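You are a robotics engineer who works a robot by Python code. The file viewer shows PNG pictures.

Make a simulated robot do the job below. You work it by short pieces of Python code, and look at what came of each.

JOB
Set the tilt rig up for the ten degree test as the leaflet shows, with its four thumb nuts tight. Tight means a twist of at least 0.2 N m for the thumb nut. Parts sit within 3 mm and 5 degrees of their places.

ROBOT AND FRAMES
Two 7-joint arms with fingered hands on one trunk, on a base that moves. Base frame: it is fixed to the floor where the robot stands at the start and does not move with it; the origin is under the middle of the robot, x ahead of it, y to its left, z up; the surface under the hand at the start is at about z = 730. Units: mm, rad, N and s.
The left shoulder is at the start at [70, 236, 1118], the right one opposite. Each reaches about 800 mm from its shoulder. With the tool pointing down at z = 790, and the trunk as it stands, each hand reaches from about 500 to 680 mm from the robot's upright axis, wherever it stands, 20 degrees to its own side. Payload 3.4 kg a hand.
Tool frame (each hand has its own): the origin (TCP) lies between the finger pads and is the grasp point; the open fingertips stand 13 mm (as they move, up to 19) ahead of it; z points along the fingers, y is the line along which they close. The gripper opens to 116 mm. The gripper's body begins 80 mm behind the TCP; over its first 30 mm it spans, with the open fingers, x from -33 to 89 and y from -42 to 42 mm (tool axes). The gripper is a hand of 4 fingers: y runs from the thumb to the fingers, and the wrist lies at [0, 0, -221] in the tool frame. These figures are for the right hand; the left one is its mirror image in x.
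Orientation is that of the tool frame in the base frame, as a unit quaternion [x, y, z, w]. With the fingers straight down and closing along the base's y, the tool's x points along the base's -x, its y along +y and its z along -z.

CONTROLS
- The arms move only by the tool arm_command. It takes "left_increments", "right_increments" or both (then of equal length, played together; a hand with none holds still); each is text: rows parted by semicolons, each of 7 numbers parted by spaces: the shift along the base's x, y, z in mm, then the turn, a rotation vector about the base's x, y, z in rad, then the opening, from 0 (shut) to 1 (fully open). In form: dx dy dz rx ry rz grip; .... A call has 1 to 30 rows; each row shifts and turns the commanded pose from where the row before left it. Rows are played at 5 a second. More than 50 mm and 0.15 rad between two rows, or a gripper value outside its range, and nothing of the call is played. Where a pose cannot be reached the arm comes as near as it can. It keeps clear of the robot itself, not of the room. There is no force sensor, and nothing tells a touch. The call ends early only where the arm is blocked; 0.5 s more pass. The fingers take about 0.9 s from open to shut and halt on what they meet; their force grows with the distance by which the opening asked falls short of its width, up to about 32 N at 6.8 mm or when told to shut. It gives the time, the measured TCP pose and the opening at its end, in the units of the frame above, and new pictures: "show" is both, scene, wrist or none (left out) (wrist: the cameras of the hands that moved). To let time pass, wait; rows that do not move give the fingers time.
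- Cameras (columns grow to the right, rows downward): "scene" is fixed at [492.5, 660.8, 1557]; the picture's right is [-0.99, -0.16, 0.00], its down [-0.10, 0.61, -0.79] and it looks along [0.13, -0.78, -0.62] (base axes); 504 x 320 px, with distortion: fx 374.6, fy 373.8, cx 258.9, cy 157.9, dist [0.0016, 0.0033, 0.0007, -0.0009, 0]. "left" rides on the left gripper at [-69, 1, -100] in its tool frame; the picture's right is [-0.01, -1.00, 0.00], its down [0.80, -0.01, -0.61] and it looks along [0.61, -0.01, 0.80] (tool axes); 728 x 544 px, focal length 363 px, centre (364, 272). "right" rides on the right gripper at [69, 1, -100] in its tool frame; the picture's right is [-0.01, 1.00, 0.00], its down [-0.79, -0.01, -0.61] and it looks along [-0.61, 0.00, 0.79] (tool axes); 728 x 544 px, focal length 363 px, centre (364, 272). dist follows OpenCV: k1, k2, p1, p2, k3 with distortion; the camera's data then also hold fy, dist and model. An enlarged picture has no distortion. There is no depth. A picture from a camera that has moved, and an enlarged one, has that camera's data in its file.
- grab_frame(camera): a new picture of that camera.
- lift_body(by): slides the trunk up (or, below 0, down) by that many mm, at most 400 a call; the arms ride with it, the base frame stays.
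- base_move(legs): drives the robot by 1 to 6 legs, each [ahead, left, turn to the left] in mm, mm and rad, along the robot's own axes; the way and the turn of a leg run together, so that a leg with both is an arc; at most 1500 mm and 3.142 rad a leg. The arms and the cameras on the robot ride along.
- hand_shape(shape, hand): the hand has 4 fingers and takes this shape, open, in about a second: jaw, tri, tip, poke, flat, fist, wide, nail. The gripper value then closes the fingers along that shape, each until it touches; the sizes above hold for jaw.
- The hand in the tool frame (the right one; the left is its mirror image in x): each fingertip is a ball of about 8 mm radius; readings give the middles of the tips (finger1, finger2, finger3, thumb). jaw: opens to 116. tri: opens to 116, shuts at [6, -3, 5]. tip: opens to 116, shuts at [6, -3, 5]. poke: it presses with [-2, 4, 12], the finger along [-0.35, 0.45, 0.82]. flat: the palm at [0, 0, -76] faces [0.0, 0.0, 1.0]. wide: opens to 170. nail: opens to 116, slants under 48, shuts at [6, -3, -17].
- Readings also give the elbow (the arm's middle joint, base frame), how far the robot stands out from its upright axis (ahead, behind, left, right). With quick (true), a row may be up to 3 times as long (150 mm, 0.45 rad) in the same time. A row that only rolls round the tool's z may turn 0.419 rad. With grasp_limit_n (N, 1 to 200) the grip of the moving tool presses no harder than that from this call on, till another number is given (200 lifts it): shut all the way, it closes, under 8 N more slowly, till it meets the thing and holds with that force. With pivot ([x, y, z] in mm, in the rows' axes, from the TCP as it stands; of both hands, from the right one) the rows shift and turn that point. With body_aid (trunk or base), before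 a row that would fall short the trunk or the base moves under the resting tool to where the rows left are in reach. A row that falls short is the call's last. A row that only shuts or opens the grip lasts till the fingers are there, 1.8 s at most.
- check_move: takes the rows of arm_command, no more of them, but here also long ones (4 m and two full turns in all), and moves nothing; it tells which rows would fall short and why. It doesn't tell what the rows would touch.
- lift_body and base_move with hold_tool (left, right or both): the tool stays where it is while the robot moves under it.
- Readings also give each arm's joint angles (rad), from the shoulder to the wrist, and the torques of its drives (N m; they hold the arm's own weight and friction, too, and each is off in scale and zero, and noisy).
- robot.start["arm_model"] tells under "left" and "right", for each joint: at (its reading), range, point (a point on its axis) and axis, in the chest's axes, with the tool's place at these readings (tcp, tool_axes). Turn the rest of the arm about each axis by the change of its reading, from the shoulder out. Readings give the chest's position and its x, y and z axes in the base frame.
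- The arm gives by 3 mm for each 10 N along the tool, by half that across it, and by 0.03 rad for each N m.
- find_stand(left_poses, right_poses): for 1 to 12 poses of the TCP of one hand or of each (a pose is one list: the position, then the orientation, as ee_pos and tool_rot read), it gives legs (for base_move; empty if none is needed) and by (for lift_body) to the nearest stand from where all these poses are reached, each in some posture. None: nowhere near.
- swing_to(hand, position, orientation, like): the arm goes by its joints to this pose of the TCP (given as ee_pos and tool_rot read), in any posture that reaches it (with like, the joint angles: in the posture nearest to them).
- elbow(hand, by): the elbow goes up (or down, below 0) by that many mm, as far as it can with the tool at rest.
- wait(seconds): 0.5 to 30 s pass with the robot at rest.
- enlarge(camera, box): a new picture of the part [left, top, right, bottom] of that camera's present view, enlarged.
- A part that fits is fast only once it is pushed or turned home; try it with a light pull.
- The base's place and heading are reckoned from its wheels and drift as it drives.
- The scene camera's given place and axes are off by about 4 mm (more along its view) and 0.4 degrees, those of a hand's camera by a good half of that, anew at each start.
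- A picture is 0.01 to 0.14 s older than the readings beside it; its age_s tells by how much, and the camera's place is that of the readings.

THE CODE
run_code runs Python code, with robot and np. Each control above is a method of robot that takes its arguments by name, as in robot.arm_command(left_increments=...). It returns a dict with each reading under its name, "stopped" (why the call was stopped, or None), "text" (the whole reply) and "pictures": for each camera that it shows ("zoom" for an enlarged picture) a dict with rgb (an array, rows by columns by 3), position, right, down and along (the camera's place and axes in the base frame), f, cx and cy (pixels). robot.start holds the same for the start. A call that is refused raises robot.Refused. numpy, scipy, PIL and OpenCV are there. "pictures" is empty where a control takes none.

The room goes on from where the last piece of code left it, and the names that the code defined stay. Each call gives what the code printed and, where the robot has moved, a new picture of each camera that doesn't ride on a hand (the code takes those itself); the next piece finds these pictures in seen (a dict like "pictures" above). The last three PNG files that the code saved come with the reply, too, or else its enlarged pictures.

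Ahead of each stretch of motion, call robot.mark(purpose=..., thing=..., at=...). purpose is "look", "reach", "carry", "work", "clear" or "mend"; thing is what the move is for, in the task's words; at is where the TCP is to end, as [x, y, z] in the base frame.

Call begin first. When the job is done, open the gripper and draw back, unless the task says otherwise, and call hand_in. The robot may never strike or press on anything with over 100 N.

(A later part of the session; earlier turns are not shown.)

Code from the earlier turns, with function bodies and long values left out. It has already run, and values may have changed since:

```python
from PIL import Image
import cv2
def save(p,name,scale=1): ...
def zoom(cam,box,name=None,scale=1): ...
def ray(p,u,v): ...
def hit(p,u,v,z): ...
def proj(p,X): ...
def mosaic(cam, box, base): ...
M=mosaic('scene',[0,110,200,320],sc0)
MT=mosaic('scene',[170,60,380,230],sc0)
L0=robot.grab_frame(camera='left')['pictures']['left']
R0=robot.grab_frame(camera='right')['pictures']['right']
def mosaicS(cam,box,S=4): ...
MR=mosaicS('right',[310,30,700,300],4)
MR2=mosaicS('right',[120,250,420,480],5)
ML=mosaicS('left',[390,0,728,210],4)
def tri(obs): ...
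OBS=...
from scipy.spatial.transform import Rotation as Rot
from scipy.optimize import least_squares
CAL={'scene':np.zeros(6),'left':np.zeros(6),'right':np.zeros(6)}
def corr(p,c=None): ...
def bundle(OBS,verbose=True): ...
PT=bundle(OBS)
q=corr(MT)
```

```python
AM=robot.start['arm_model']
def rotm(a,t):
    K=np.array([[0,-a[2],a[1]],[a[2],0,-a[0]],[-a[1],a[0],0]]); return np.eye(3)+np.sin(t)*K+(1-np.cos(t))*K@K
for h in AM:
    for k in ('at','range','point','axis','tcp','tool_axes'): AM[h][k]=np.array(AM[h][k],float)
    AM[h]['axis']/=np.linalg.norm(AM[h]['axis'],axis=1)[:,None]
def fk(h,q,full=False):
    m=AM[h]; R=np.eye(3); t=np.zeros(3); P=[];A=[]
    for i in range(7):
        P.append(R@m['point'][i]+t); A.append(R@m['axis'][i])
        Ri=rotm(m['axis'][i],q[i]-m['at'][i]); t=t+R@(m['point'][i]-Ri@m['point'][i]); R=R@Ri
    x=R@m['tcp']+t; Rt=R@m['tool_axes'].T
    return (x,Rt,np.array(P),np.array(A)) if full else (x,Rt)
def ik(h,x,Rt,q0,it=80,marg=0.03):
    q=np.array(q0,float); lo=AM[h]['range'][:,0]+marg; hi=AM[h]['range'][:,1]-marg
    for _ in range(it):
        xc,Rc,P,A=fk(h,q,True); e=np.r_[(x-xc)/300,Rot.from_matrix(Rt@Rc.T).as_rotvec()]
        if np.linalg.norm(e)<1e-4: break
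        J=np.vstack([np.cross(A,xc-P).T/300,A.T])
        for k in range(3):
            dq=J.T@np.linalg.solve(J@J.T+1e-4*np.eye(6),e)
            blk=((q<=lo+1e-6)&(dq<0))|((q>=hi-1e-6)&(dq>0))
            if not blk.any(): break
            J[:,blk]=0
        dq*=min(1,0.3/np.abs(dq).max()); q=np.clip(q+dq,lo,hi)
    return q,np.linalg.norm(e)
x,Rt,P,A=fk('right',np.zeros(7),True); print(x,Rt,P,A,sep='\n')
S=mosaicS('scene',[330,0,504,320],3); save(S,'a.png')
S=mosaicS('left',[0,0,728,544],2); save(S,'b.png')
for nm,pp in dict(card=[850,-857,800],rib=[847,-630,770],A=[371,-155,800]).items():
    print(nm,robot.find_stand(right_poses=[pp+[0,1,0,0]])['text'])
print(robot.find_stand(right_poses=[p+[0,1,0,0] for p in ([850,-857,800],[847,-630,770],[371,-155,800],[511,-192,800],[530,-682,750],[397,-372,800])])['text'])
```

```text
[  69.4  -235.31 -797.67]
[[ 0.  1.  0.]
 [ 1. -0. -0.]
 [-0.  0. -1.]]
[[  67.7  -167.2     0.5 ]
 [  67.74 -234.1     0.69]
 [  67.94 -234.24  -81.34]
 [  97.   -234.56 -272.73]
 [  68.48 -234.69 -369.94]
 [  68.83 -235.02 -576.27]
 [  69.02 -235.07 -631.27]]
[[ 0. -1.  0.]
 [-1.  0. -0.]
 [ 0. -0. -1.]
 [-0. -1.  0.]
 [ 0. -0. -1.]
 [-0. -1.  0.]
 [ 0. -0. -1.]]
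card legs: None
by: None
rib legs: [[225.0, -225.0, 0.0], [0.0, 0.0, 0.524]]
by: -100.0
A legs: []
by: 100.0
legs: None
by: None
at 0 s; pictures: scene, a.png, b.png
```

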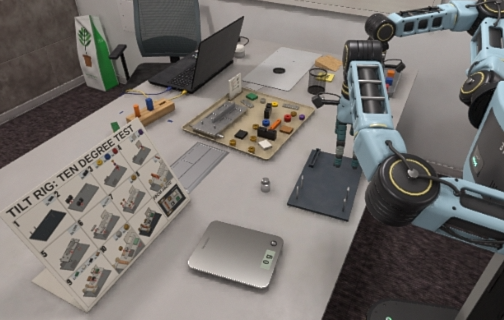

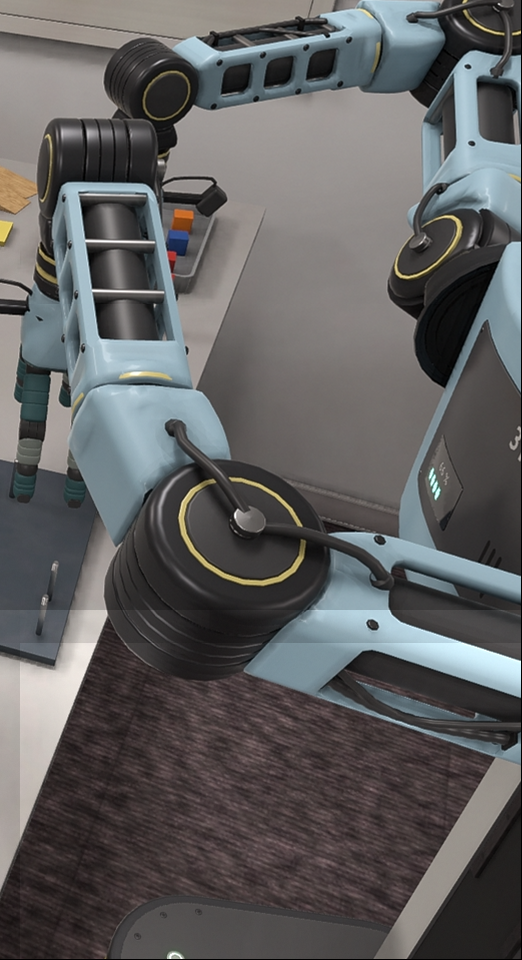

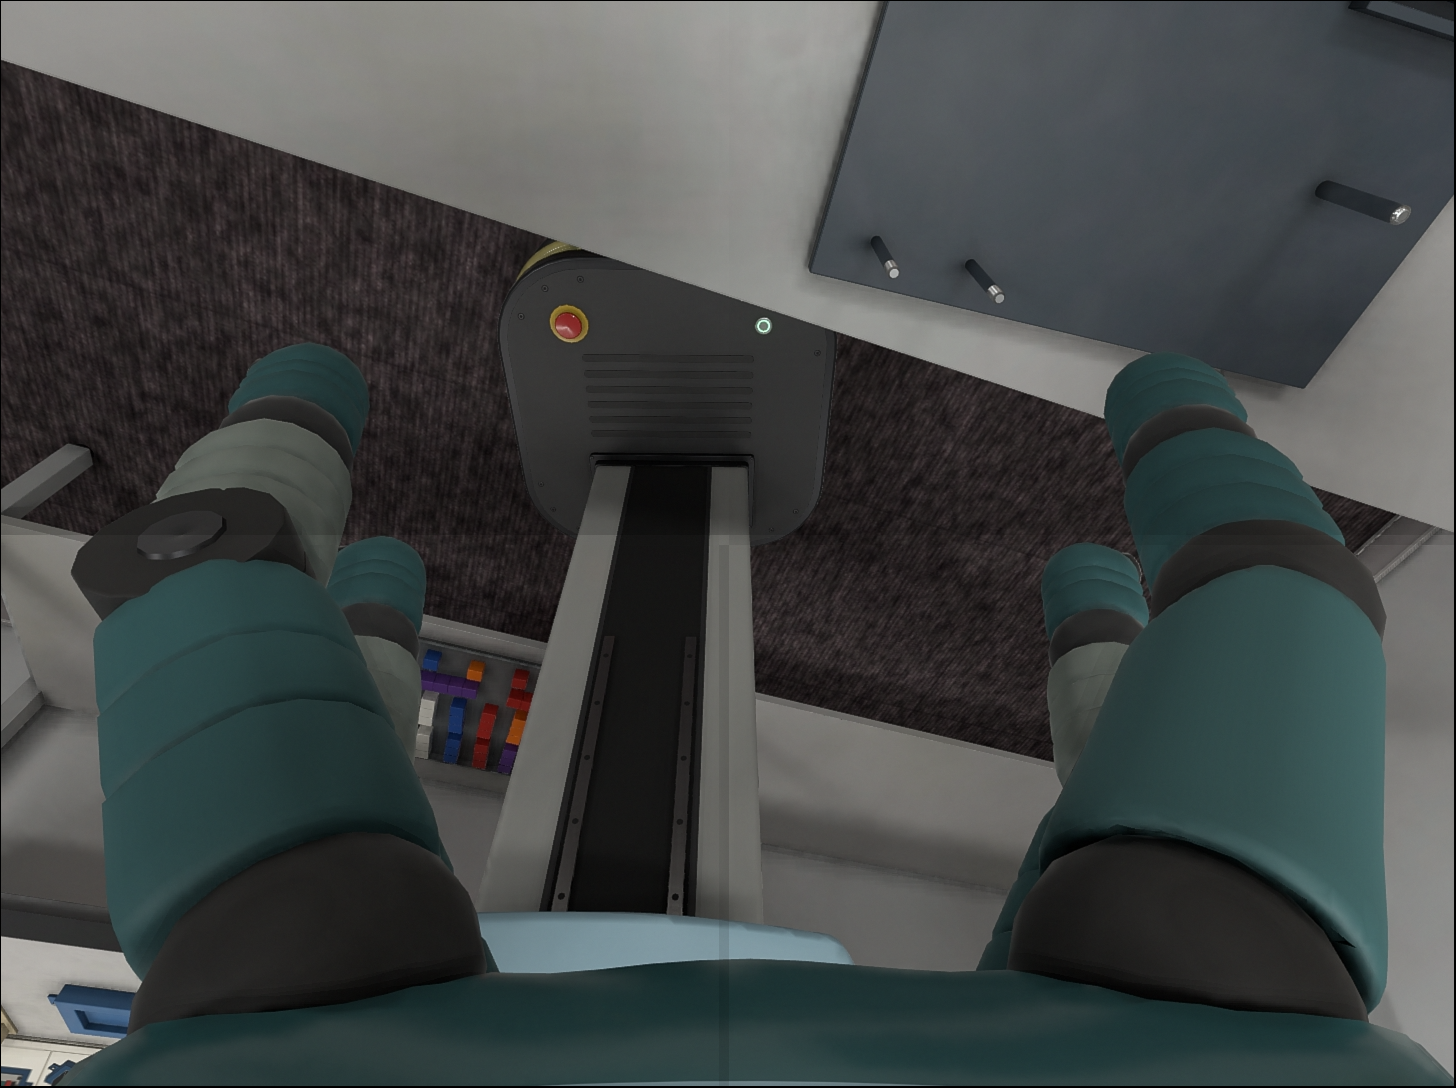

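```python
S['cam']='left'; q=corr(S)
for z in (220,280,340): print(z,[hit(q,u,v,z) for u,v in [(590,457),(755,457),(500,340),(836,345),(580,255)]])
def hitx(p,u,v,x):
    o,d=ray(p,u,v); return o+d*(x-o[0])/d[0]
for x in (40,80,120): print(x,[hitx(q,u,v,x) for u,v in [(480,912),(850,945),(660,912)]])
for x in (-140,-100,-60): print(x,[hitx(q,u,v,x) for u,v in [(483,880),(762,900),(597,467),(748,467)]])
print('room behind',[hit(q,u,v,0) for u,v in [(430,615),(760,692),(1050,762),(90,455)]])
s2=mosaicS('scene',[420,60,504,320],4); s2['cam']='scene'; save(s2,'a.png')
print(robot.check_move(right_increments="0 0 -190 0 0 0 1")['text'])
print(robot.check_move(right_increments="40 255 -185 0 0 0 1")['text'])
print(robot.check_move(right_increments="40 255 -185 0 0 1.57 1")['text'])
```

```text
220 [array([-70.9 , 115.64, 220.  ]), array([ -69.06, -124.35,  220.  ]), array([104.85, 214.26, 220.  ]), array([ 101.54, -225.29,  220.  ]), array([213.01,  97.45, 220.  ])]
280 [array([-35.14, 102.89, 280.  ]), array([ -33.41, -121.33,  280.  ]), array([129.07, 195.03, 280.  ]), array([ 125.97, -215.65,  280.  ]), array([230.12,  85.89, 280.  ])]
340 [array([  0.63,  90.14, 340.  ]), array([   2.23, -118.32,  340.  ]), array([153.29, 175.8 , 340.  ]), array([ 150.41, -206.  ,  340.  ]), array([247.24,  74.34, 340.  ])]
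40 [array([ 40.  ,  63.35, 926.65]), array([  40.  , -152.36,  944.69]), array([ 40.  , -42.58, 926.36])]
80 [array([ 80.  ,  50.27, 945.72]), array([  80.  , -145.54,  962.1 ]), array([ 80.  , -45.89, 945.46])]
120 [array([120.  ,  37.19, 964.79]), array([ 120.  , -138.72,  979.5 ]), array([120.  , -49.2 , 964.56])]
-140 [array([-140.  ,  126.97,  813.54]), array([-140.  , -113.32,  830.15]), array([-140.  ,  124.44,  135.07]), array([-140.  , -118.08,  132.04])]
-100 [array([-100.  ,  113.58,  834.39]), array([-100.  , -111.05,  849.92]), array([-100.  ,  111.21,  200.15]), array([-100.  , -115.5 ,  197.32])]
-60 [array([-60.  , 100.19, 855.24]), array([ -60.  , -108.77,  869.68]), array([-60.  ,  97.98, 265.24]), array([ -60.  , -112.91,  262.6 ])]
room behind [array([-593.84,  544.75,    0.  ]), array([-834.4 , -167.17,    0.  ]), array([-1098.06,  -921.21,     0.  ]), array([-204.79, 1061.27,    0.  ])]
every row is in reach
right fingertips at the last pose, as now bent (base frame): [[309.0, -344.0, 790.0], [347.0, -344.0, 790.0], [347.0, -476.0, 790.0], [309.0, -476.0, 790.0]]
right hand would fall short: row 1 (row 1: the arm would meet the other arm; short by 44.0 mm and 0.0 rad; the last pose is in reach with the trunk moved by 50.0 mm; with body_aid the robot looks for a place from which the rows are in reach)
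right fingertips at the last pose, as now bent (base frame): [[349.0, -89.0, 795.0], [387.0, -89.0, 795.0], [387.0, -221.0, 795.0], [349.0, -221.0, 795.0]]
right hand would fall short: row 1 (row 1: the arm would meet the other arm; short by 41.0 mm and 0.192 rad; the last pose is in reach with the trunk moved by 50.0 mm; with body_aid the robot looks for a place from which the rows are in reach)
right fingertips at the last pose, as now bent (base frame): [[302.0, -174.0, 795.0], [302.0, -136.0, 795.0], [434.0, -136.0, 795.0], [434.0, -174.0, 795.0]]
at 0 s; pictures: scene, a.png
```

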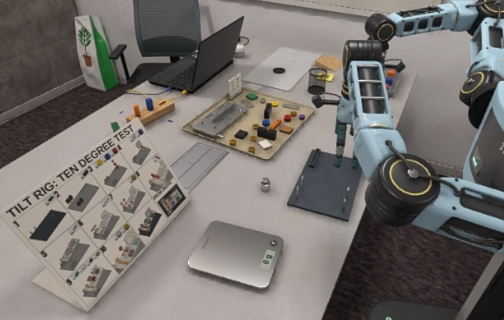

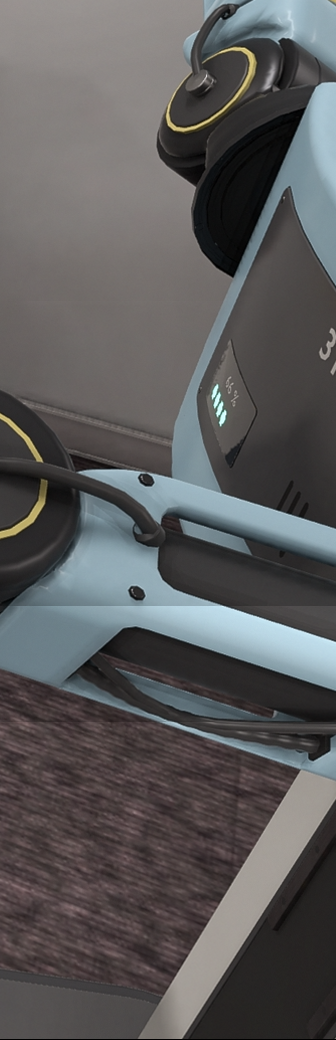

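```python
q=corr(s2)
for uv in [(140,1035),(303,770),(187,1035),(336,790)]:
    print(uv,[hitx(q,*uv,x) for x in (-100,-60,-20)])
print('chest low corner',[hitx(q,172,470,x) for x in (60,100,140)])
zc=zoom('scene',[215,68,257,104],'a.png',2); zc['cam']='scene'
print(zc['f'],zc['cx'],zc['cy'])
q=corr(MT)
for z in (736,738,740): print(z,'stand',hit(q,361,245,z),hit(q,437,189,z), 'b1',hit(q,626,484,z),hit(q,524,456,z))
q2=corr(MR2)
print('b1 top',[hit(q2,u,v,773) for u,v in [(813,484),(894,497),(774,650),(850,660)]])
for z in (736,738,740,742): print(z,hit(q2,835,383,z),hit(q2,912,398,z))
```

```text
(140, 1035) [array([-100.  , -163.95,  254.56]), array([ -60.  , -107.94,  342.97]), array([-20.  , -51.93, 431.38])]
(303, 770) [array([-100.  , -161.9 ,  638.65]), array([ -60.  , -106.03,  701.06]), array([-20.  , -50.16, 763.48])]
(187, 1035) [array([-100.  , -114.96,  341.99]), array([-60.  , -62.27, 424.48]), array([-20.  ,  -9.57, 506.97])]
(336, 790) [array([-100.  , -122.05,  666.18]), array([-60.  , -68.88, 726.73]), array([-20.  , -15.71, 787.28])]
chest low corner [array([  60.  , -202.62,  881.37]), array([ 100.  , -122.23,  944.42]), array([ 140.  ,  -41.84, 1007.48])]
3307.7 453.9 795.5
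736 stand [ 855.67 -775.73  736.  ] [ 816.84 -871.25  736.  ] b1 [ 621.24 -500.69  736.  ] [ 690.45 -521.41  736.  ]
738 stand [ 854.78 -772.24  738.  ] [ 816.05 -867.53  738.  ] b1 [ 620.93 -497.86  738.  ] [ 689.97 -518.54  738.  ]
740 stand [ 853.9  -768.75  740.  ] [ 815.26 -863.81  740.  ] b1 [ 620.61 -495.04  740.  ] [ 689.48 -515.66  740.  ]
b1 top [array([ 615.77, -516.81,  773.  ]), array([ 620.9 , -496.76,  773.  ]), array([ 684.23, -537.58,  773.  ]), array([ 688.93, -517.07,  773.  ])]
736 [ 617.3  -517.69  736.  ] [ 623.29 -497.43  736.  ]
738 [ 615.25 -517.07  738.  ] [ 621.21 -496.92  738.  ]
740 [ 613.2  -516.45  740.  ] [ 619.12 -496.42  740.  ]
742 [ 611.15 -515.83  742.  ] [ 617.04 -495.91  742.  ]
at 0 s; pictures: a.png
```

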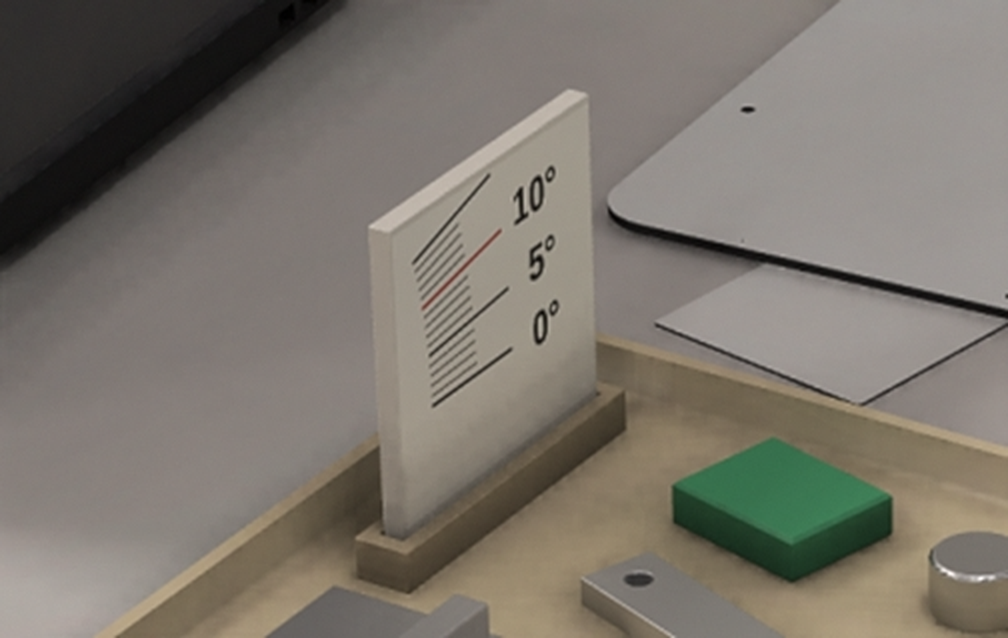

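```python
e1=hit(corr(L0),0,30,735); e2=hit(corr(L0),728,398/1.5,735)
tv=(e1-e2)[:2]; tv/=np.linalg.norm(tv); nv=np.array([tv[1],-tv[0]]); n0=nv@e1[:2]; print(tv,nv,n0)
def nt2xy(n,t): return nv*(n+n0)+tv*t
def xy2nt(p): return np.array([nv@np.array(p[:2])-n0,tv@np.array(p[:2])])
def Rdown(yaw):
    # tool z down, tool x at heading yaw (camera side of the right hand)
    x=np.array([np.cos(yaw),np.sin(yaw),0]); z=np.array([0,0,-1.]); return np.stack([x,np.cross(z,x),z],1)
def fmt(rows): return "; ".join(" ".join(f"{v:.4f}" for v in r) for r in rows)
hrel=np.radians(57); head=hrel+np.arctan2(nv[1],nv[0])
an=-35-(-62*np.cos(hrel)+111*np.sin(hrel)); at=-530+236*np.cos(hrel)-68*np.sin(hrel)
axis=nt2xy(an,at); print('axis',axis,head,an,at)
Rh=Rot.from_rotvec([0,0,head]).as_matrix()
def torob(p): return Rh.T@(np.array(p,float)-[*axis,0])+[0,-4,0]
r0=robot.start
def test(seq):
    p=np.array(r0['right_ee_pos']); R=Rot.from_quat(r0['right_tool_rot']).as_matrix(); rows=[[0,0,0,0,0,0,1]]; lrows=[[-50,450,0,0,0,0,1]]
    for (P,yaw) in seq:
        P=torob(P); R2=Rdown(yaw-head); rows.append([*(P-p),*Rot.from_matrix(R2@R.T).as_rotvec(),.3]); p,R=P,R2; lrows.append([0,0,0,0,0,0,1])
    return robot.check_move(right_increments=fmt(rows),left_increments=fmt(lrows))['text'].split('\n')[0]
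Y=np.radians
for nm,seq in dict(card=[([842,-823,900],Y(-112)),([842,-823,820],Y(-112))],
  rib=[([847,-630,850],Y(-112)),([847,-630,765],Y(-112))],
  green=[([767,-829,850],Y(-130)),([767,-829,745],Y(-130))],
  purple=[([560,-660,820],Y(-130)),([530,-682,748],Y(-130))],
  red=[([588,-660,830],Y(-130)),([588,-660,748],Y(-130))],
  post=[([560,-450,880],Y(-110)),([397,-372,860],Y(-102)),([397,-372,755],Y(-102))],
  post2=[([560,-450,880],Y(180)),([397,-372,860],Y(168)),([397,-372,755],Y(168))],
  A=[([560,-450,880],Y(-110)),([371,-155,860],Y(-102)),([371,-155,790],Y(-102))],
  C=[([560,-450,880],Y(-110)),([511,-192,860],Y(-102)),([511,-192,790],Y(-102))],
  slot=[([600,-500,920],Y(-110)),([470,-410,900],Y(-102)),([470,-410,825],Y(-102))]).items():
    print(nm,test(seq))
print(robot.find_stand(right_poses=[p+list(Rot.from_matrix(Rdown(Y(-110))).as_quat()) for p in ([767,-829,790],[847,-630,790])])['text'])
print(robot.find_stand(right_poses=[p+list(Rot.from_matrix(Rdown(Y(-110))).as_quat()) for p in ([842,-823,820],)])['text'])
```

```text
[0.3  0.95] [ 0.95 -0.3 ] 347.87514436374397
axis [ 104.67 -513.37] 0.6908301226366367 -94.3248128710104 -458.4947863567424
card every row is in reach
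rib every row is in reach
green every row is in reach
purple every row is in reach
red every row is in reach
post every row is in reach
post2 every row is in reach
A every row is in reach
C every row is in reach
slot every row is in reach
legs: [[225.0, -300.0, 0.0], [0.0, 0.0, 0.262]]
by: -100.0
legs: None
by: None
at 0 s; pictures: scene
```

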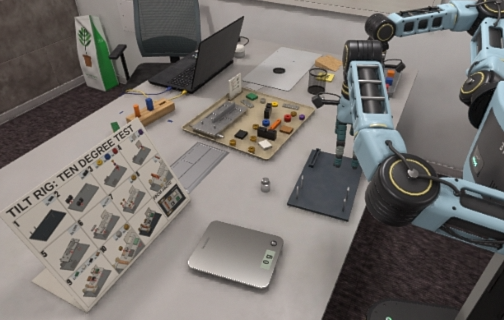

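```python
D=axis-np.array([-0.2,-4.1]); th=head
leg=Rot.from_rotvec([0,0,-th/2]).as_matrix()[:2,:2]@D/(np.sin(th/2)/(th/2)); print(leg,th)
robot.mark(purpose='reach',thing='bearing block in the tray',at=[616,-612,986])
r=robot.base_move(legs=[[float(leg[0]),float(leg[1]),float(th)]]); print(r['text'])
R1=robot.grab_frame(camera='right')['pictures']['right']; save(R1,'a.png',1.5)
L1=robot.grab_frame(camera='left')['pictures']['left']; save(L1,'b.png',1.5)
```

```text
[ -75.24 -525.08] 0.6908301226366367
clock: 3.5
left_ee_pos: [455.3, -310.4, 1033.9]
left_tool_rot: [-0.337, 0.942, 0.0, -0.001]
left_finger_gap: 115.8
left_shape: jaw
left_fingertips: [[-19.6, 65.3, 4.6], [19.2, 66.2, 5.3], [19.6, -66.1, 5.3], [-19.2, -66.8, 5.9]]
left_joint angles: [1.672, -0.016, -1.248, 1.415, -1.517, 1.902, -0.113]
left_joint torques: [12.94, -0.12, 5.36, -0.55, -0.02, 0.05, 0.08]
left_elbow: [224.6, -130.3, 1153.9]
right_ee_pos: [607.6, -615.5, 984.9]
right_tool_rot: [-0.337, 0.942, 0.0, -0.001]
right_finger_gap: 115.9
right_shape: jaw
right_fingertips: [[18.7, 66.0, 5.9], [-18.8, 66.2, 4.9], [-18.8, -66.3, 5.3], [19.0, -66.2, 4.6]]
right_joint angles: [0.546, 2.044, -0.454, 2.166, 1.983, -1.464, -1.229]
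right_joint torques: [3.8, 7.49, 5.48, -2.54, 0.04, 0.04, 0.04]
right_elbow: [426.6, -860.7, 1228.6]
trunk travel left (down, up): [-625.0, 315.0]
robot x, y, heading: [94.9, -504.5, 0.681]
stands out: [500.0, 263.0, 294.0, 558.0]
chest position: [94.6, -505.9, 1117.1]
chest axes: [[0.7735, 0.6338, -0.0022], [-0.6338, 0.7735, 0.0009], [0.0023, 0.0007, 1.0]]
at 4 s; pictures: scene, a.png, b.png
```

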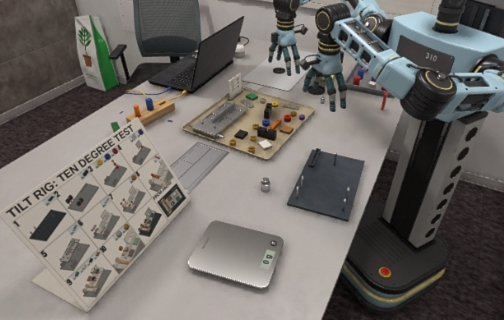

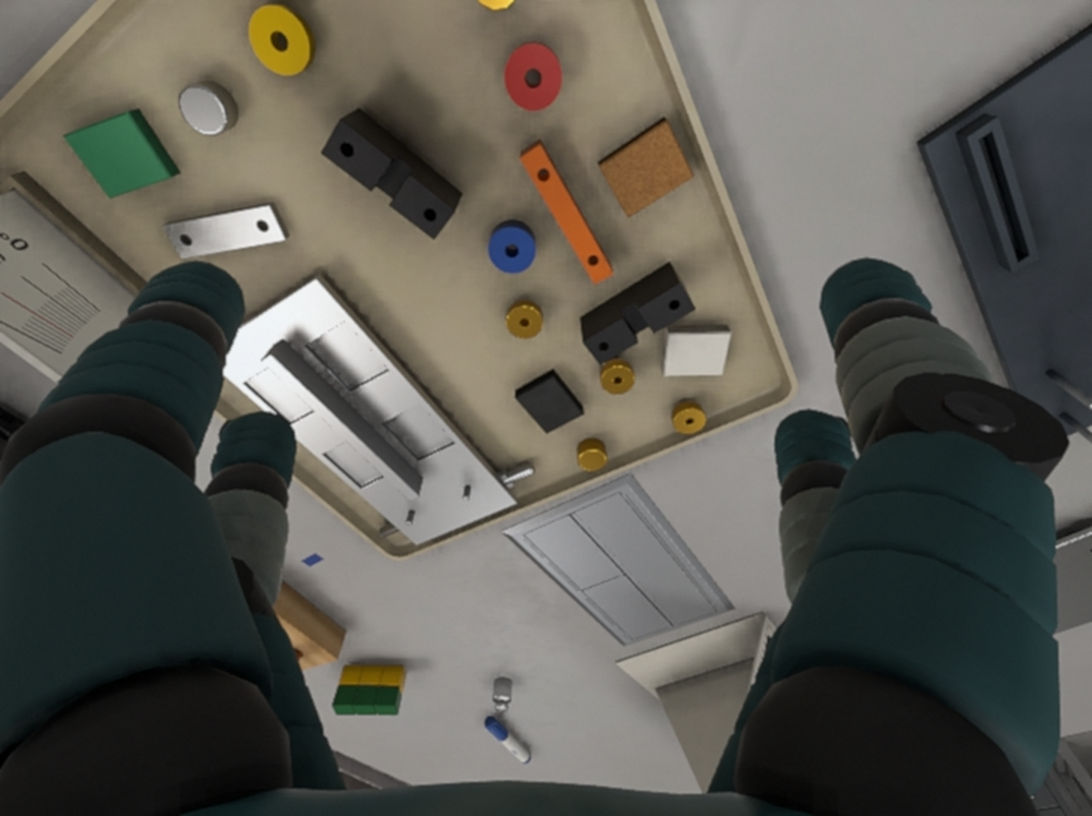

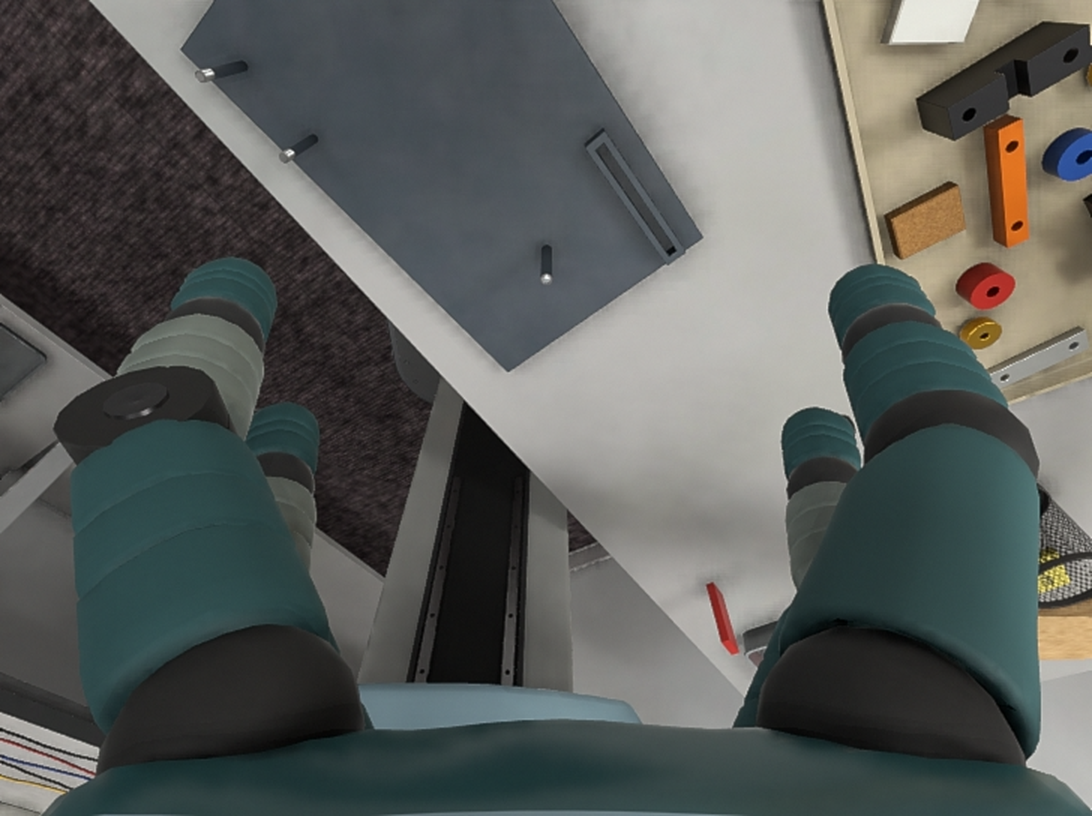

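```python
RA=mosaicS('right',[0,0,560,390],3); RA['cam']='right'; save(RA,'a.png')
RB=mosaicS('right',[590,40,728,290],4); RB['cam']='right'; save(RB,'b.png')
LA=mosaicS('left',[110,0,728,290],3); LA['cam']='left'; save(LA,'c.png')
ST=mosaicS('scene',[170,60,380,230],6); ST['cam']='scene'
RA6=mosaicS('right',[0,0,560,390],6); RA6['cam']='right'
LA6=mosaicS('left',[110,0,728,290],6); LA6['cam']='left'
RB6=mosaicS('right',[590,40,728,290],6); RB6['cam']='right'
```

```text
at 4 s; pictures: a.png, b.png, c.png
```

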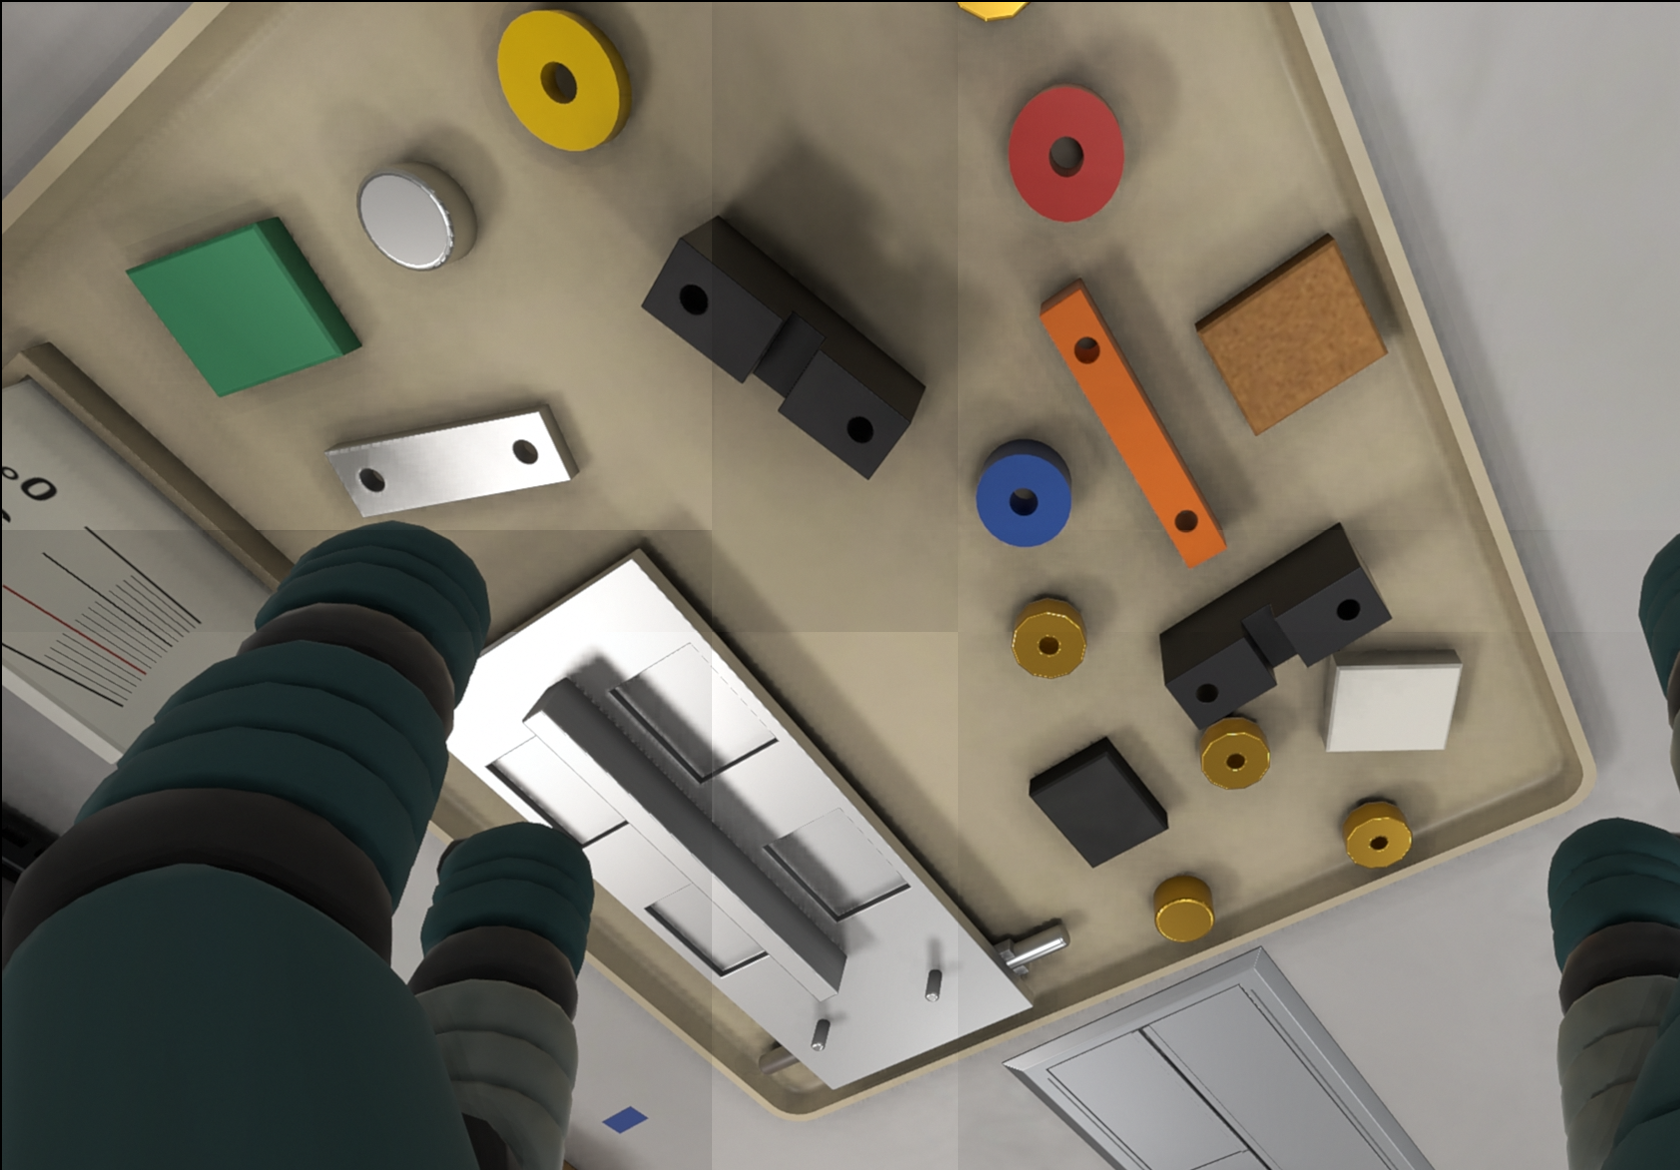

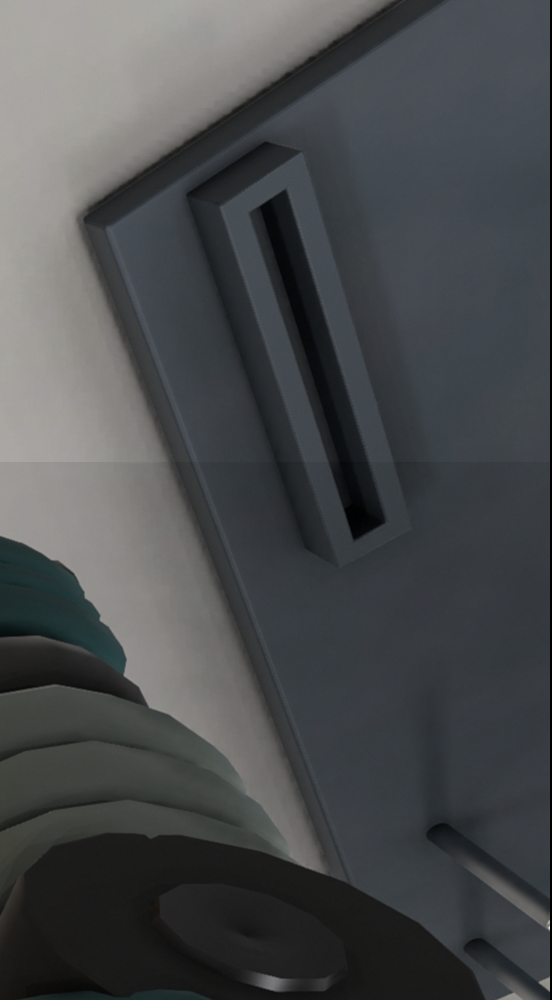

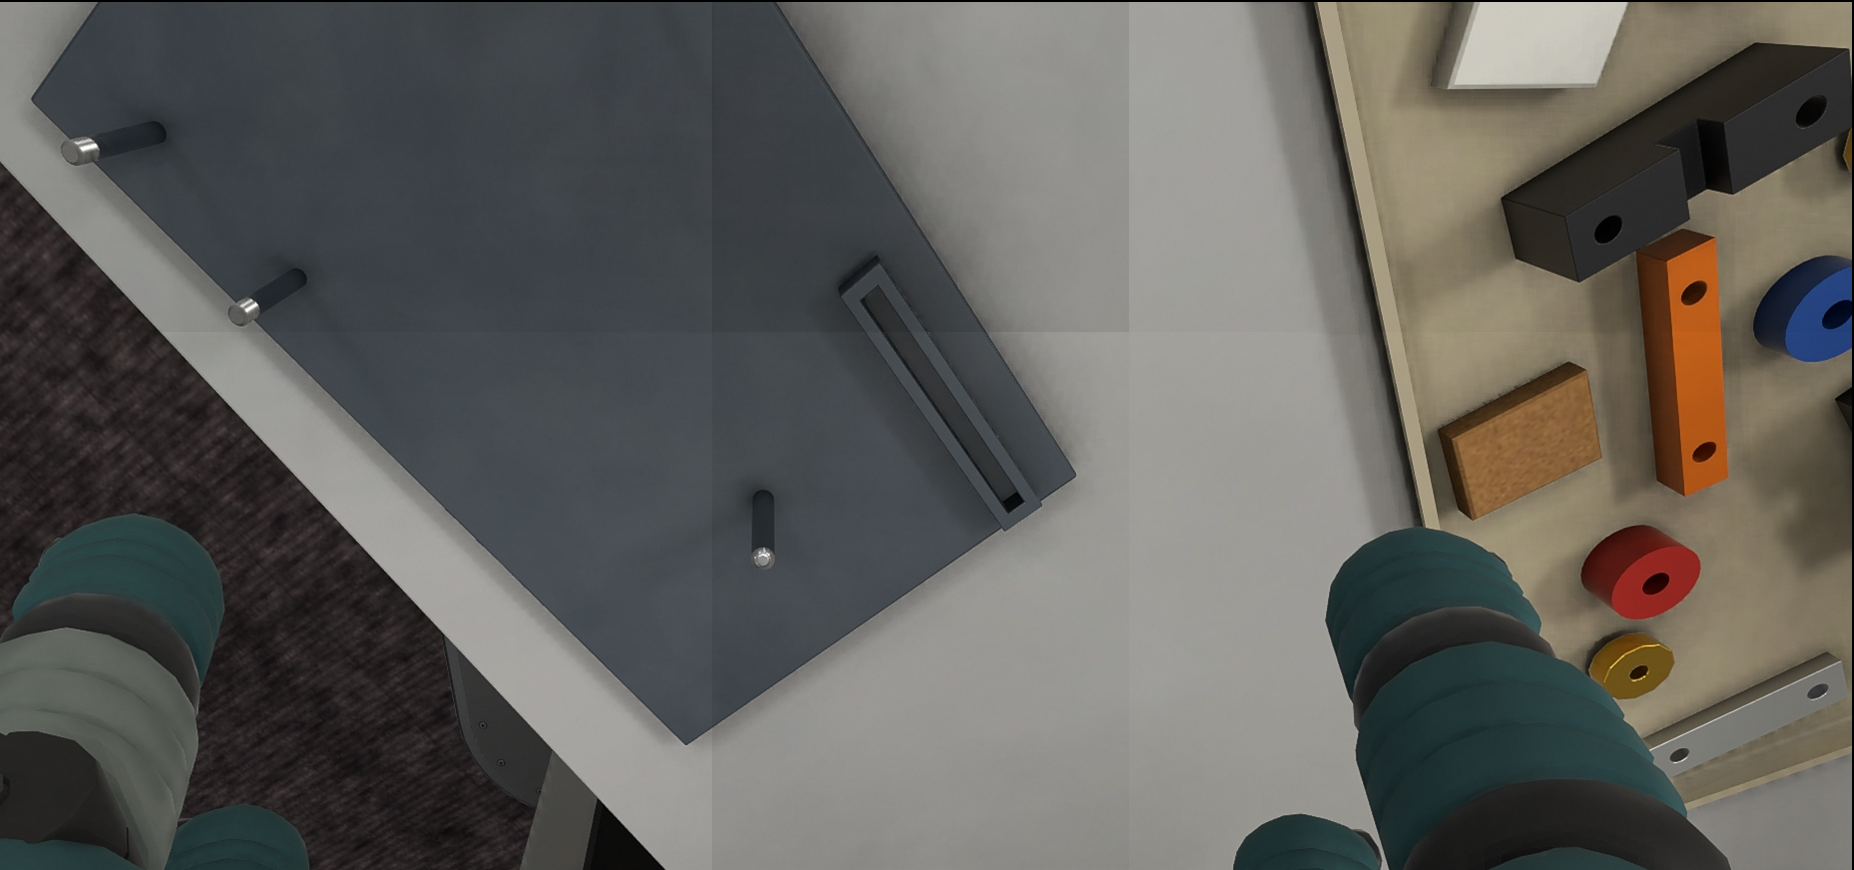

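```python
for p in (MT,MR,MR2,ML,ST): p['old']=True
def add(n,*obs): OBS.setdefault(n,[]).extend(obs)
add('A',(LA,76,151)); add('B',(LA,240,313)); add('post',(LA,763,560)); add('P1',(LA,33,99)); add('P2',(LA,686,743)); add('P3',(LA,1075,475),(RB,106,226))
add('blue',(RA,1024,501),(LA,1836,315)); add('n1',(RA,1048,645)); add('n2',(RA,1235,761)); add('n3',(RA,1378,842)); add('n4',(LA,1638,673)); add('brass',(RA,1184,920))
add('b1a',(RA,1348,609),(LA,1607,229)); add('b1b',(RA,1207,693),(LA,1811,111)); add('oa',(RA,1086,349),(LA,1704,452)); add('ob',(RA,1186,521),(LA,1693,293))
add('pin1',(RA,932,996)); add('pin2',(RA,818,1045))
add('red',(MT,705,337),(RA,1066,156),(LA,1655,583)); add('yel',(MT,626,259),(RA,558,82)); add('steel',(MT,556,235),(RA,405,219))
add('b2a',(MT,580,300),(RA,860,429)); add('b2b',(MT,592,264),(RA,693,299)); add('s1a',(MT,441,246),(RA,372,480)); add('s1b',(MT,484,270),(RA,525,452))
add('s2a',(MT,690,267),(LA,1818,691)); add('s2b',(MT,757,281),(LA,1679,755))
add('sl1',(LA,861,299),(RB,385,522),(MR,438,857)); add('sl2',(LA,877,285),(RB,354,540),(MR,432,878)); add('sl3',(LA,1025,500),(RB,250,210),(MR,97,820)); add('sl4',(LA,1008,513),(RB,287,189),(MR,100,796))
add('tB',(RA,1032,1005),(MR2,1051,906),(MT,267,446)); add('tA',(RA,834,1088),(MR2,962,1054),(MT,131,403)); add('tC',(RA,631,560),(MT,468,283))
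add('ck1',(RA,1387,352),(LA,1452,438),(MR2,680,285)); add('ck2',(RA,1256,435),(LA,1586,371),(MR2,656,398)); add('ck3',(RA,1197,330),(LA,1601,457),(MR2,516,371)); add('ck4',(RA,1334,241),(LA,1473,518),(MR2,534,247))
DR=np.zeros(3)
def corr(p,c=None,dr=None,dv=None):
    c=CAL[p['cam']] if c is None else c
    Rm=np.stack([p['right'],p['down'],p['along']],1); u,s,vt=np.linalg.svd(Rm); Rm=u@vt
    pos=np.array(p['position'])+Rm@c[:3]; R2=Rm@Rot.from_rotvec(c[3:6]).as_matrix()
    if dv is None: dv=p.get('dv')
    if dv is not None: pos=pos+dv[:3]; R2=Rot.from_rotvec(dv[3:]).as_matrix()@R2
    if p.get('old') and p['cam']!='scene':
        dr=DR if dr is None else dr; Rz=rotm([0,0,1],dr[2]); pos=Rz@pos+[dr[0],dr[1],0]; R2=Rz@R2
    q=dict(p); q['position']=pos; q['right'],q['down'],q['along']=R2.T
    return q
def bundle(OBS,sv=(.4,.0015)):
    global DR
    names=list(OBS); X0=np.array([tri([(corr(p),u,v) for p,u,v in OBS[n]])[0] for n in names])
    keyf=lambda p:tuple(np.round(p['position'],0))
    views=sorted({keyf(p) for n in names for p,u,v in OBS[n] if p['cam']!='scene'}); vi={k:i for i,k in enumerate(views)}
    pics={id(p):p for n in names for p,u,v in OBS[n]}
    lst={k:[(i,u,v) for i,n in enumerate(names) for p,u,v in OBS[n] if id(p)==k] for k in pics}
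    lst={k:(np.array([a[0] for a in v]),np.array([a[1:] for a in v],float)) for k,v in lst.items()}
    cams=list(CAL); sig={'scene':[8,8,6,.007,.01,.01],'left':[1.5,1.5,2,.004,.004,.004],'right':[1.5,1.5,2,.004,.004,.004]}
    nv_=len(views); o=21+6*nv_
    def f(x):
        C={c:x[6*i:6*i+6] for i,c in enumerate(cams)}; dr=x[18:21]; V=x[21:o].reshape(-1,6); X=x[o:].reshape(-1,3); r=[]
        for k,p in pics.items():
            q=corr(p,C[p['cam']],dr,V[vi[keyf(p)]] if p['cam']!='scene' else np.zeros(6)); I,UV=lst[k]
            dist=np.linalg.norm(X[I]-q['position'],axis=1)[:,None]
            r.append(((proj(q,X[I])-UV)/np.maximum(0.9,.08*q['f']/dist)).ravel())
        r+=[C[c]/sig[c] for c in cams]+[dr/[8,8,.01],(V/np.repeat(sv,3)).ravel()]
        return np.concatenate(r)
    s=least_squares(f,np.r_[np.concatenate([CAL[c] for c in cams]),DR,np.zeros(6*nv_),X0.ravel()],x_scale='jac',loss='soft_l1')
    for i,c in enumerate(cams): CAL[c]=s.x[6*i:6*i+6]
    DR=s.x[18:21]
    cov=np.linalg.inv(s.jac.T@s.jac); sd=np.sqrt(np.diag(cov))
    for i,c in enumerate(cams): print(c,np.r_[CAL[c][:3],CAL[c][3:]*1000],'+-',sd[6*i:6*i+6]*[1,1,1,1e3,1e3,1e3])
    print('drift',DR*[1,1,1e3],'rms',np.sqrt(np.mean(s.fun**2)),np.abs(s.fun).max())
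    V=s.x[21:o].reshape(-1,6)
    for k in views: print(k,V[vi[k]]*[1,1,1,1e3,1e3,1e3])
    for p in pics.values():
        if p['cam']!='scene': p['dv']=V[vi[keyf(p)]]
    return dict(zip(names,s.x[o:].reshape(-1,3)))
PT=bundle(OBS)
for k,v in PT.items(): print(k,v)
```

```text
scene [13.66  1.73 -6.13  1.12 -6.73 -6.22] +- [4.99 4.07 8.39 2.57 3.47 3.06]
left [ 3.47  0.95 -1.71 -0.24 -4.71  1.54] +- [2.69 1.83 1.94 2.72 2.73 2.81]
right [ 1.22 -0.67  4.47  2.29  1.87  0.32] +- [2.09 1.56 2.33 2.82 2.59 2.8 ]
drift [-7.98  3.22 10.81] rms 0.7313911306355375 3.723394930455394
(np.float64(261.0), np.float64(-410.0), np.float64(1085.0)) [-0.05  0.01 -0.42 -0.79  1.1  -0.07]
(np.float64(473.0), np.float64(-78.0), np.float64(1132.0)) [ 0.03 -0.    0.05 -0.15 -0.17  0.48]
(np.float64(507.0), np.float64(-266.0), np.float64(1133.0)) [ 0.02 -0.11  0.02  0.15  0.41 -1.08]
(np.float64(554.0), np.float64(-659.0), np.float64(1085.0)) [0.01 0.08 0.24 1.6  0.11 0.17]
A [ 364.84 -148.82  798.34]
B [ 354.4  -199.28  798.22]
post [ 393.1  -363.79  798.37]
P1 [ 348.63 -116.98  746.33]
P2 [ 288.43 -407.4   745.55]
P3 [ 471.97 -445.47  745.05]
blue [ 666.08 -592.9   751.63]
n1 [ 701.44 -556.48  751.31]
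n2 [ 696.3  -474.35  751.71]
n3 [ 689.64 -404.52  751.39]
n4 [ 563.52 -679.45  751.26]
brass [ 766.76 -436.68  751.75]
b1a [ 623.86 -497.46  772.34]
b1b [ 673.72 -511.48  772.34]
oa [ 618.84 -605.9   752.18]
ob [ 639.02 -549.54  752.39]
pin1 [ 851.16 -501.28  769.83]
pin2 [ 906.87 -522.53  769.71]
red [ 584.61 -639.72  755.99]
yel [ 653.55 -750.05  747.06]
steel [ 707.54 -768.86  750.96]
b2a [ 671.06 -645.15  772.53]
b2b [ 670.06 -697.03  771.02]
s1a [ 792.33 -755.89  741.97]
s1b [ 752.26 -721.15  744.53]
s2a [ 608.08 -753.35  743.48]
s2b [ 557.61 -744.97  741.25]
sl1 [ 467.19 -343.06  757.89]
sl2 [ 473.65 -344.19  758.  ]
sl3 [ 455.56 -432.97  758.03]
sl4 [ 448.73 -431.63  758.09]
tB [ 841.26 -457.87  756.48]
tA [ 942.56 -496.02  756.72]
tC [ 756.56 -679.47  758.05]
ck1 [ 565.79 -536.04  748.07]
ck2 [ 606.67 -549.42  747.71]
ck3 [ 595.93 -583.31  748.06]
ck4 [ 555.01 -569.58  747.17]
at 4 s; pictures: none, as the robot has not moved
```

```python
from scipy.ndimage import map_coordinates, gaussian_filter
def look(cam,X,half=40,minS=6):
    # enlarged picture round the point X, half = mm to show above and below it
    base=LASTCAM(cam); q=corr(base); uv=proj(q,X); d=(np.array(X)-q['position'])@q['along']
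    Hh,Ww=base['rgb'].shape[:2]
    h=int(np.clip(2*half*base['f']/d,Hh/minS,Hh)); w=int(min(Ww,round(h*Ww/Hh)))
    l=int(np.clip(uv[0]-w/2,0,Ww-w)); t=int(np.clip(uv[1]-h/2,0,Hh-h))
    p=dict(zoom(cam,[l,t,l+w,t+h])); p['cx']-=.5; p['cy']-=.5; p['cam']=cam
    return p
def LASTCAM(cam):
    p=dict(robot.grab_frame(camera=cam)['pictures'][cam]); p['cam']=cam; p['cx']-=.5; p['cy']-=.5; return p
def seg(a,b,step=1.5,trim=0.08):
    a=np.array(a,float);b=np.array(b,float); n=max(3,int(np.linalg.norm(b-a)/step)); return a+(b-a)*np.linspace(trim,1-trim,n)[:,None]
def segn(a,b,n,trim=.08):
    a=np.array(a,float);b=np.array(b,float); return a+(b-a)*np.linspace(trim,1-trim,n)[:,None]
def circ(c,r,n=36,a0=0,a1=2*np.pi):
    a=np.linspace(a0,a1,n); return np.array(c,float)+r*np.stack([np.cos(a),np.sin(a),0*a],1)
def rect(L,W,z=0,n=(24,12),c=(0,0)):
    P=[[-L/2,-W/2],[L/2,-W/2],[L/2,W/2],[-L/2,W/2]]; P=[[p[0]+c[0],p[1]+c[1],z] for p in P]
    return [segn(P[i],P[(i+1)%4],n[i%2]) for i in range(4)]
def Rpose(d): return rotm([0,0,1],d.get('yaw',0))@rotm([0,1,0],d.get('ry',0))@rotm([1,0,0],d.get('rx',0))
def place(lines,d):
    R=Rpose(d); t=np.array([d['x'],d['y'],d['z']]); return [l@R.T+t for l in lines]
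def sil(c0,c1,r,cp,n=12):
    c0=np.array(c0,float);c1=np.array(c1,float); ax=(c1-c0)/np.linalg.norm(c1-c0); v=cp-c0; v=v-ax*(v@ax); D=np.linalg.norm(v); v/=D; w=np.cross(ax,v)
    return [segn(c0+r*(v*r/D+s*w*np.sqrt(1-(r/D)**2)),c1+r*(v*r/D+s*w*np.sqrt(1-(r/D)**2)),n,0) for s in (1,-1)]
def edgefit(pics,model,d0,free,search=(2.5,1.5,.8,.5),thr=2.0,verbose=True,prior=None):
    d=dict(d0); Q=[corr(p) for p in pics]
    IM=[gaussian_filter(np.sqrt(np.asarray(p['rgb'],'f4'))*16,(1,1,0)) for p in pics]
    for sr in search:
        T=[]
        for q,im in zip(Q,IM):
            lines=model(d,q['position']); X=np.vstack(lines); uv=proj(q,X)
            tg=np.vstack([np.gradient(proj(q,l),axis=0) for l in lines]); tg/=np.linalg.norm(tg,axis=1)[:,None]+1e-9; nr=np.stack([-tg[:,1],tg[:,0]],1)
            ppm=q['f']/np.mean((X-q['position'])@q['along']); K=max(3,sr*ppm); s=np.arange(-K-1,K+1.01,.5)
            prof=0
            for o in (-1.5,0,1.5):
                S=uv[:,None]+nr[:,None]*s[None,:,None]+tg[:,None]*o
                prof=prof+np.stack([map_coordinates(im[...,c],[S[...,1],S[...,0]],order=1,mode='nearest') for c in range(3)],-1)/3
            g=np.linalg.norm(prof[:,2:]-prof[:,:-2],axis=2)/np.sqrt(3); s=s[1:-1]
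            pk=np.zeros_like(g); pk[:,1:-1]=np.where((g[:,1:-1]>=g[:,2:])&(g[:,1:-1]>=g[:,:-2]),g[:,1:-1],0)
            k=np.clip((np.sqrt(pk)*np.exp(-.5*(s/K)**2)).argmax(1),1,len(s)-2); i=np.arange(len(k))
            a,b,c=g[i,k-1],g[i,k],g[i,k+1]; off=s[k]+.5*np.clip(.5*(a-c)/(a-2*b+c-1e-9),-1,1)
            ok=(pk[i,k]>thr)&(uv[:,0]>3)&(uv[:,1]>3)&(uv[:,0]<im.shape[1]-4)&(uv[:,1]<im.shape[0]-4)
            T.append((uv+nr*off[:,None],nr,ok,ppm))
        def f(x):
            e=dict(d); e.update(zip(free,x)); r=[]
            for q,(tp,nr,ok,ppm) in zip(Q,T):
                r.append((((proj(q,np.vstack(model(e,q['position'])))-tp)*nr).sum(1)/ppm)[ok])
            if prior: r.append(np.array([(e[k]-d0[k])/s_*.05 for k,s_ in prior.items()]))
            return np.concatenate(r)
        so=least_squares(f,[d[k] for k in free],loss='cauchy',f_scale=max(.1,sr/5),x_scale='jac'); d.update(zip(free,map(float,so.x)))
    if verbose: print({k:round(d[k],4 if k in('yaw','rx','ry') else 2) for k in free},'n',len(so.fun),'in',int((np.abs(so.fun)<.2).sum()),'med %.3f'%np.median(np.abs(so.fun)))
    return d
def overlay(p,lines,scale=1,crop=None,col=(255,0,255)):
    q=corr(p); im=np.asarray(p['rgb']).astype('uint8'); o=np.zeros(2)
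    if crop is not None:
        uv=proj(q,np.vstack(lines)); lo=np.maximum(uv.min(0)-crop,0).astype(int); hi=(uv.max(0)+crop).astype(int); im=im[lo[1]:hi[1],lo[0]:hi[0]]; o=lo
    im=cv2.resize(np.ascontiguousarray(im),None,fx=scale,fy=scale,interpolation=cv2.INTER_CUBIC)
    for l in lines:
        for u,v in (proj(q,l)-o+.5)*scale-.5:
            if abs(u)<1e4 and abs(v)<1e4: cv2.circle(im,(int(round(u*8)),int(round(v*8))),7,col,-1,cv2.LINE_AA,3)
    return im
def sheet(ims,name,W=1600):
    rows=[];cur=[];w=0
    for im in ims:
        if cur and w+im.shape[1]>W: rows.append(cur);cur=[];w=0
        cur.append(im); w+=im.shape[1]+4
    rows.append(cur); Wd=max(sum(i.shape[1]+4 for i in r) for r in rows); out=np.zeros((sum(max(i.shape[0] for i in r)+4 for r in rows),Wd,3),'uint8'); y=0
    for r in rows:
        x=0
        for i in r: out[y:y+i.shape[0],x:x+i.shape[1]]=i; x+=i.shape[1]+4
        y+=max(i.shape[0] for i in r)+4
    Image.fromarray(out).save(name)
def m_bar(d,cp): return place(rect(d['L'],d['W'])+[circ([s*d['hs'],0,0],d['hr'],24) for s in (1,-1)],d)
def m_block(d,cp):
    l=(d['L']-d['nw'])/2
    return place(sum([rect(l,d['W'],0,(14,10),(s*(d['nw']+l)/2,0)) for s in (1,-1)],[])+[circ([s*d['hs'],0,0],d['hr'],24) for s in (1,-1)],d)
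def m_ring(d,cp): return place([circ([0,0,0],d['r'],48)]+([circ([0,0,0],d['hr'],24)] if d.get('hr') else []),d)
def m_pad(d,cp): return place(rect(d['L'],d['W'],0,(20,20)),d)
def two(a,b,**k):
    c=(a+b)/2; v=b-a; return dict(x=c[0],y=c[1],z=c[2],yaw=np.arctan2(v[1],v[0]),hs=np.linalg.norm(v[:2])/2,**k)
def one(c,**k): return dict(x=c[0],y=c[1],z=c[2],**k)
for a,b in ((RA6,RA),(RB6,RB),(LA6,LA)): a['dv']=b['dv']
P={}; ims=[]
def go_fit(n,pics,model,d0,free,**k):
    print(n,end=' '); P[n]=edgefit(pics,model,d0,free,**k)
    for p in pics: ims.append(overlay(p,model(P[n],corr(p)['position']),1,25))
go_fit('b1',[RA6,LA6],m_block,two(PT['b1a'],PT['b1b'],L=72,W=21,nw=12,hr=3.5),['x','y','z','yaw','L','W','nw','hs','hr'],thr=1)
d=two(PT['b2a'],PT['b2b']); d={**P['b1'],**{k:d[k] for k in('x','y','yaw')}}
go_fit('b2',[RA6],m_block,d,['x','y','yaw','L','W','nw','hs','hr'],thr=1)
go_fit('orange',[RA6,LA6],m_bar,two(PT['oa'],PT['ob'],L=90,W=14,hr=3.5),['x','y','z','yaw','L','W','hs','hr'])
go_fit('red',[RA6,LA6],m_ring,one(PT['red'],r=15,hr=4.5),['x','y','z','r','hr'])
go_fit('blue',[RA6,LA6],m_ring,one(PT['blue'],r=15,hr=4.5),['x','y','z','r','hr'])
sheet(ims,'a.png',2000)
```

```text
b1 {'x': 648.82, 'y': -504.37, 'z': 772.25, 'yaw': -0.2768, 'L': 71.35, 'W': 21.53, 'nw': 11.06, 'hs': 25.89, 'hr': 3.65} n 284 in 272 med 0.036
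b2 {'x': 670.35, 'y': -670.91, 'yaw': -1.6054, 'L': 71.27, 'W': 21.41, 'nw': 11.27, 'hs': 25.87, 'hr': 3.67} n 144 in 134 med 0.032
orange {'x': 629.05, 'y': -577.52, 'z': 752.26, 'yaw': 1.2244, 'L': 89.21, 'W': 13.67, 'hs': 29.8, 'hr': 3.67} n 240 in 228 med 0.034
red {'x': 584.62, 'y': -639.7, 'z': 756.34, 'r': 14.84, 'hr': 4.48} n 144 in 143 med 0.028
blue {'x': 666.41, 'y': -592.96, 'z': 751.46, 'r': 14.82, 'hr': 4.46} n 119 in 118 med 0.051
at 4 s; pictures: a.png
```

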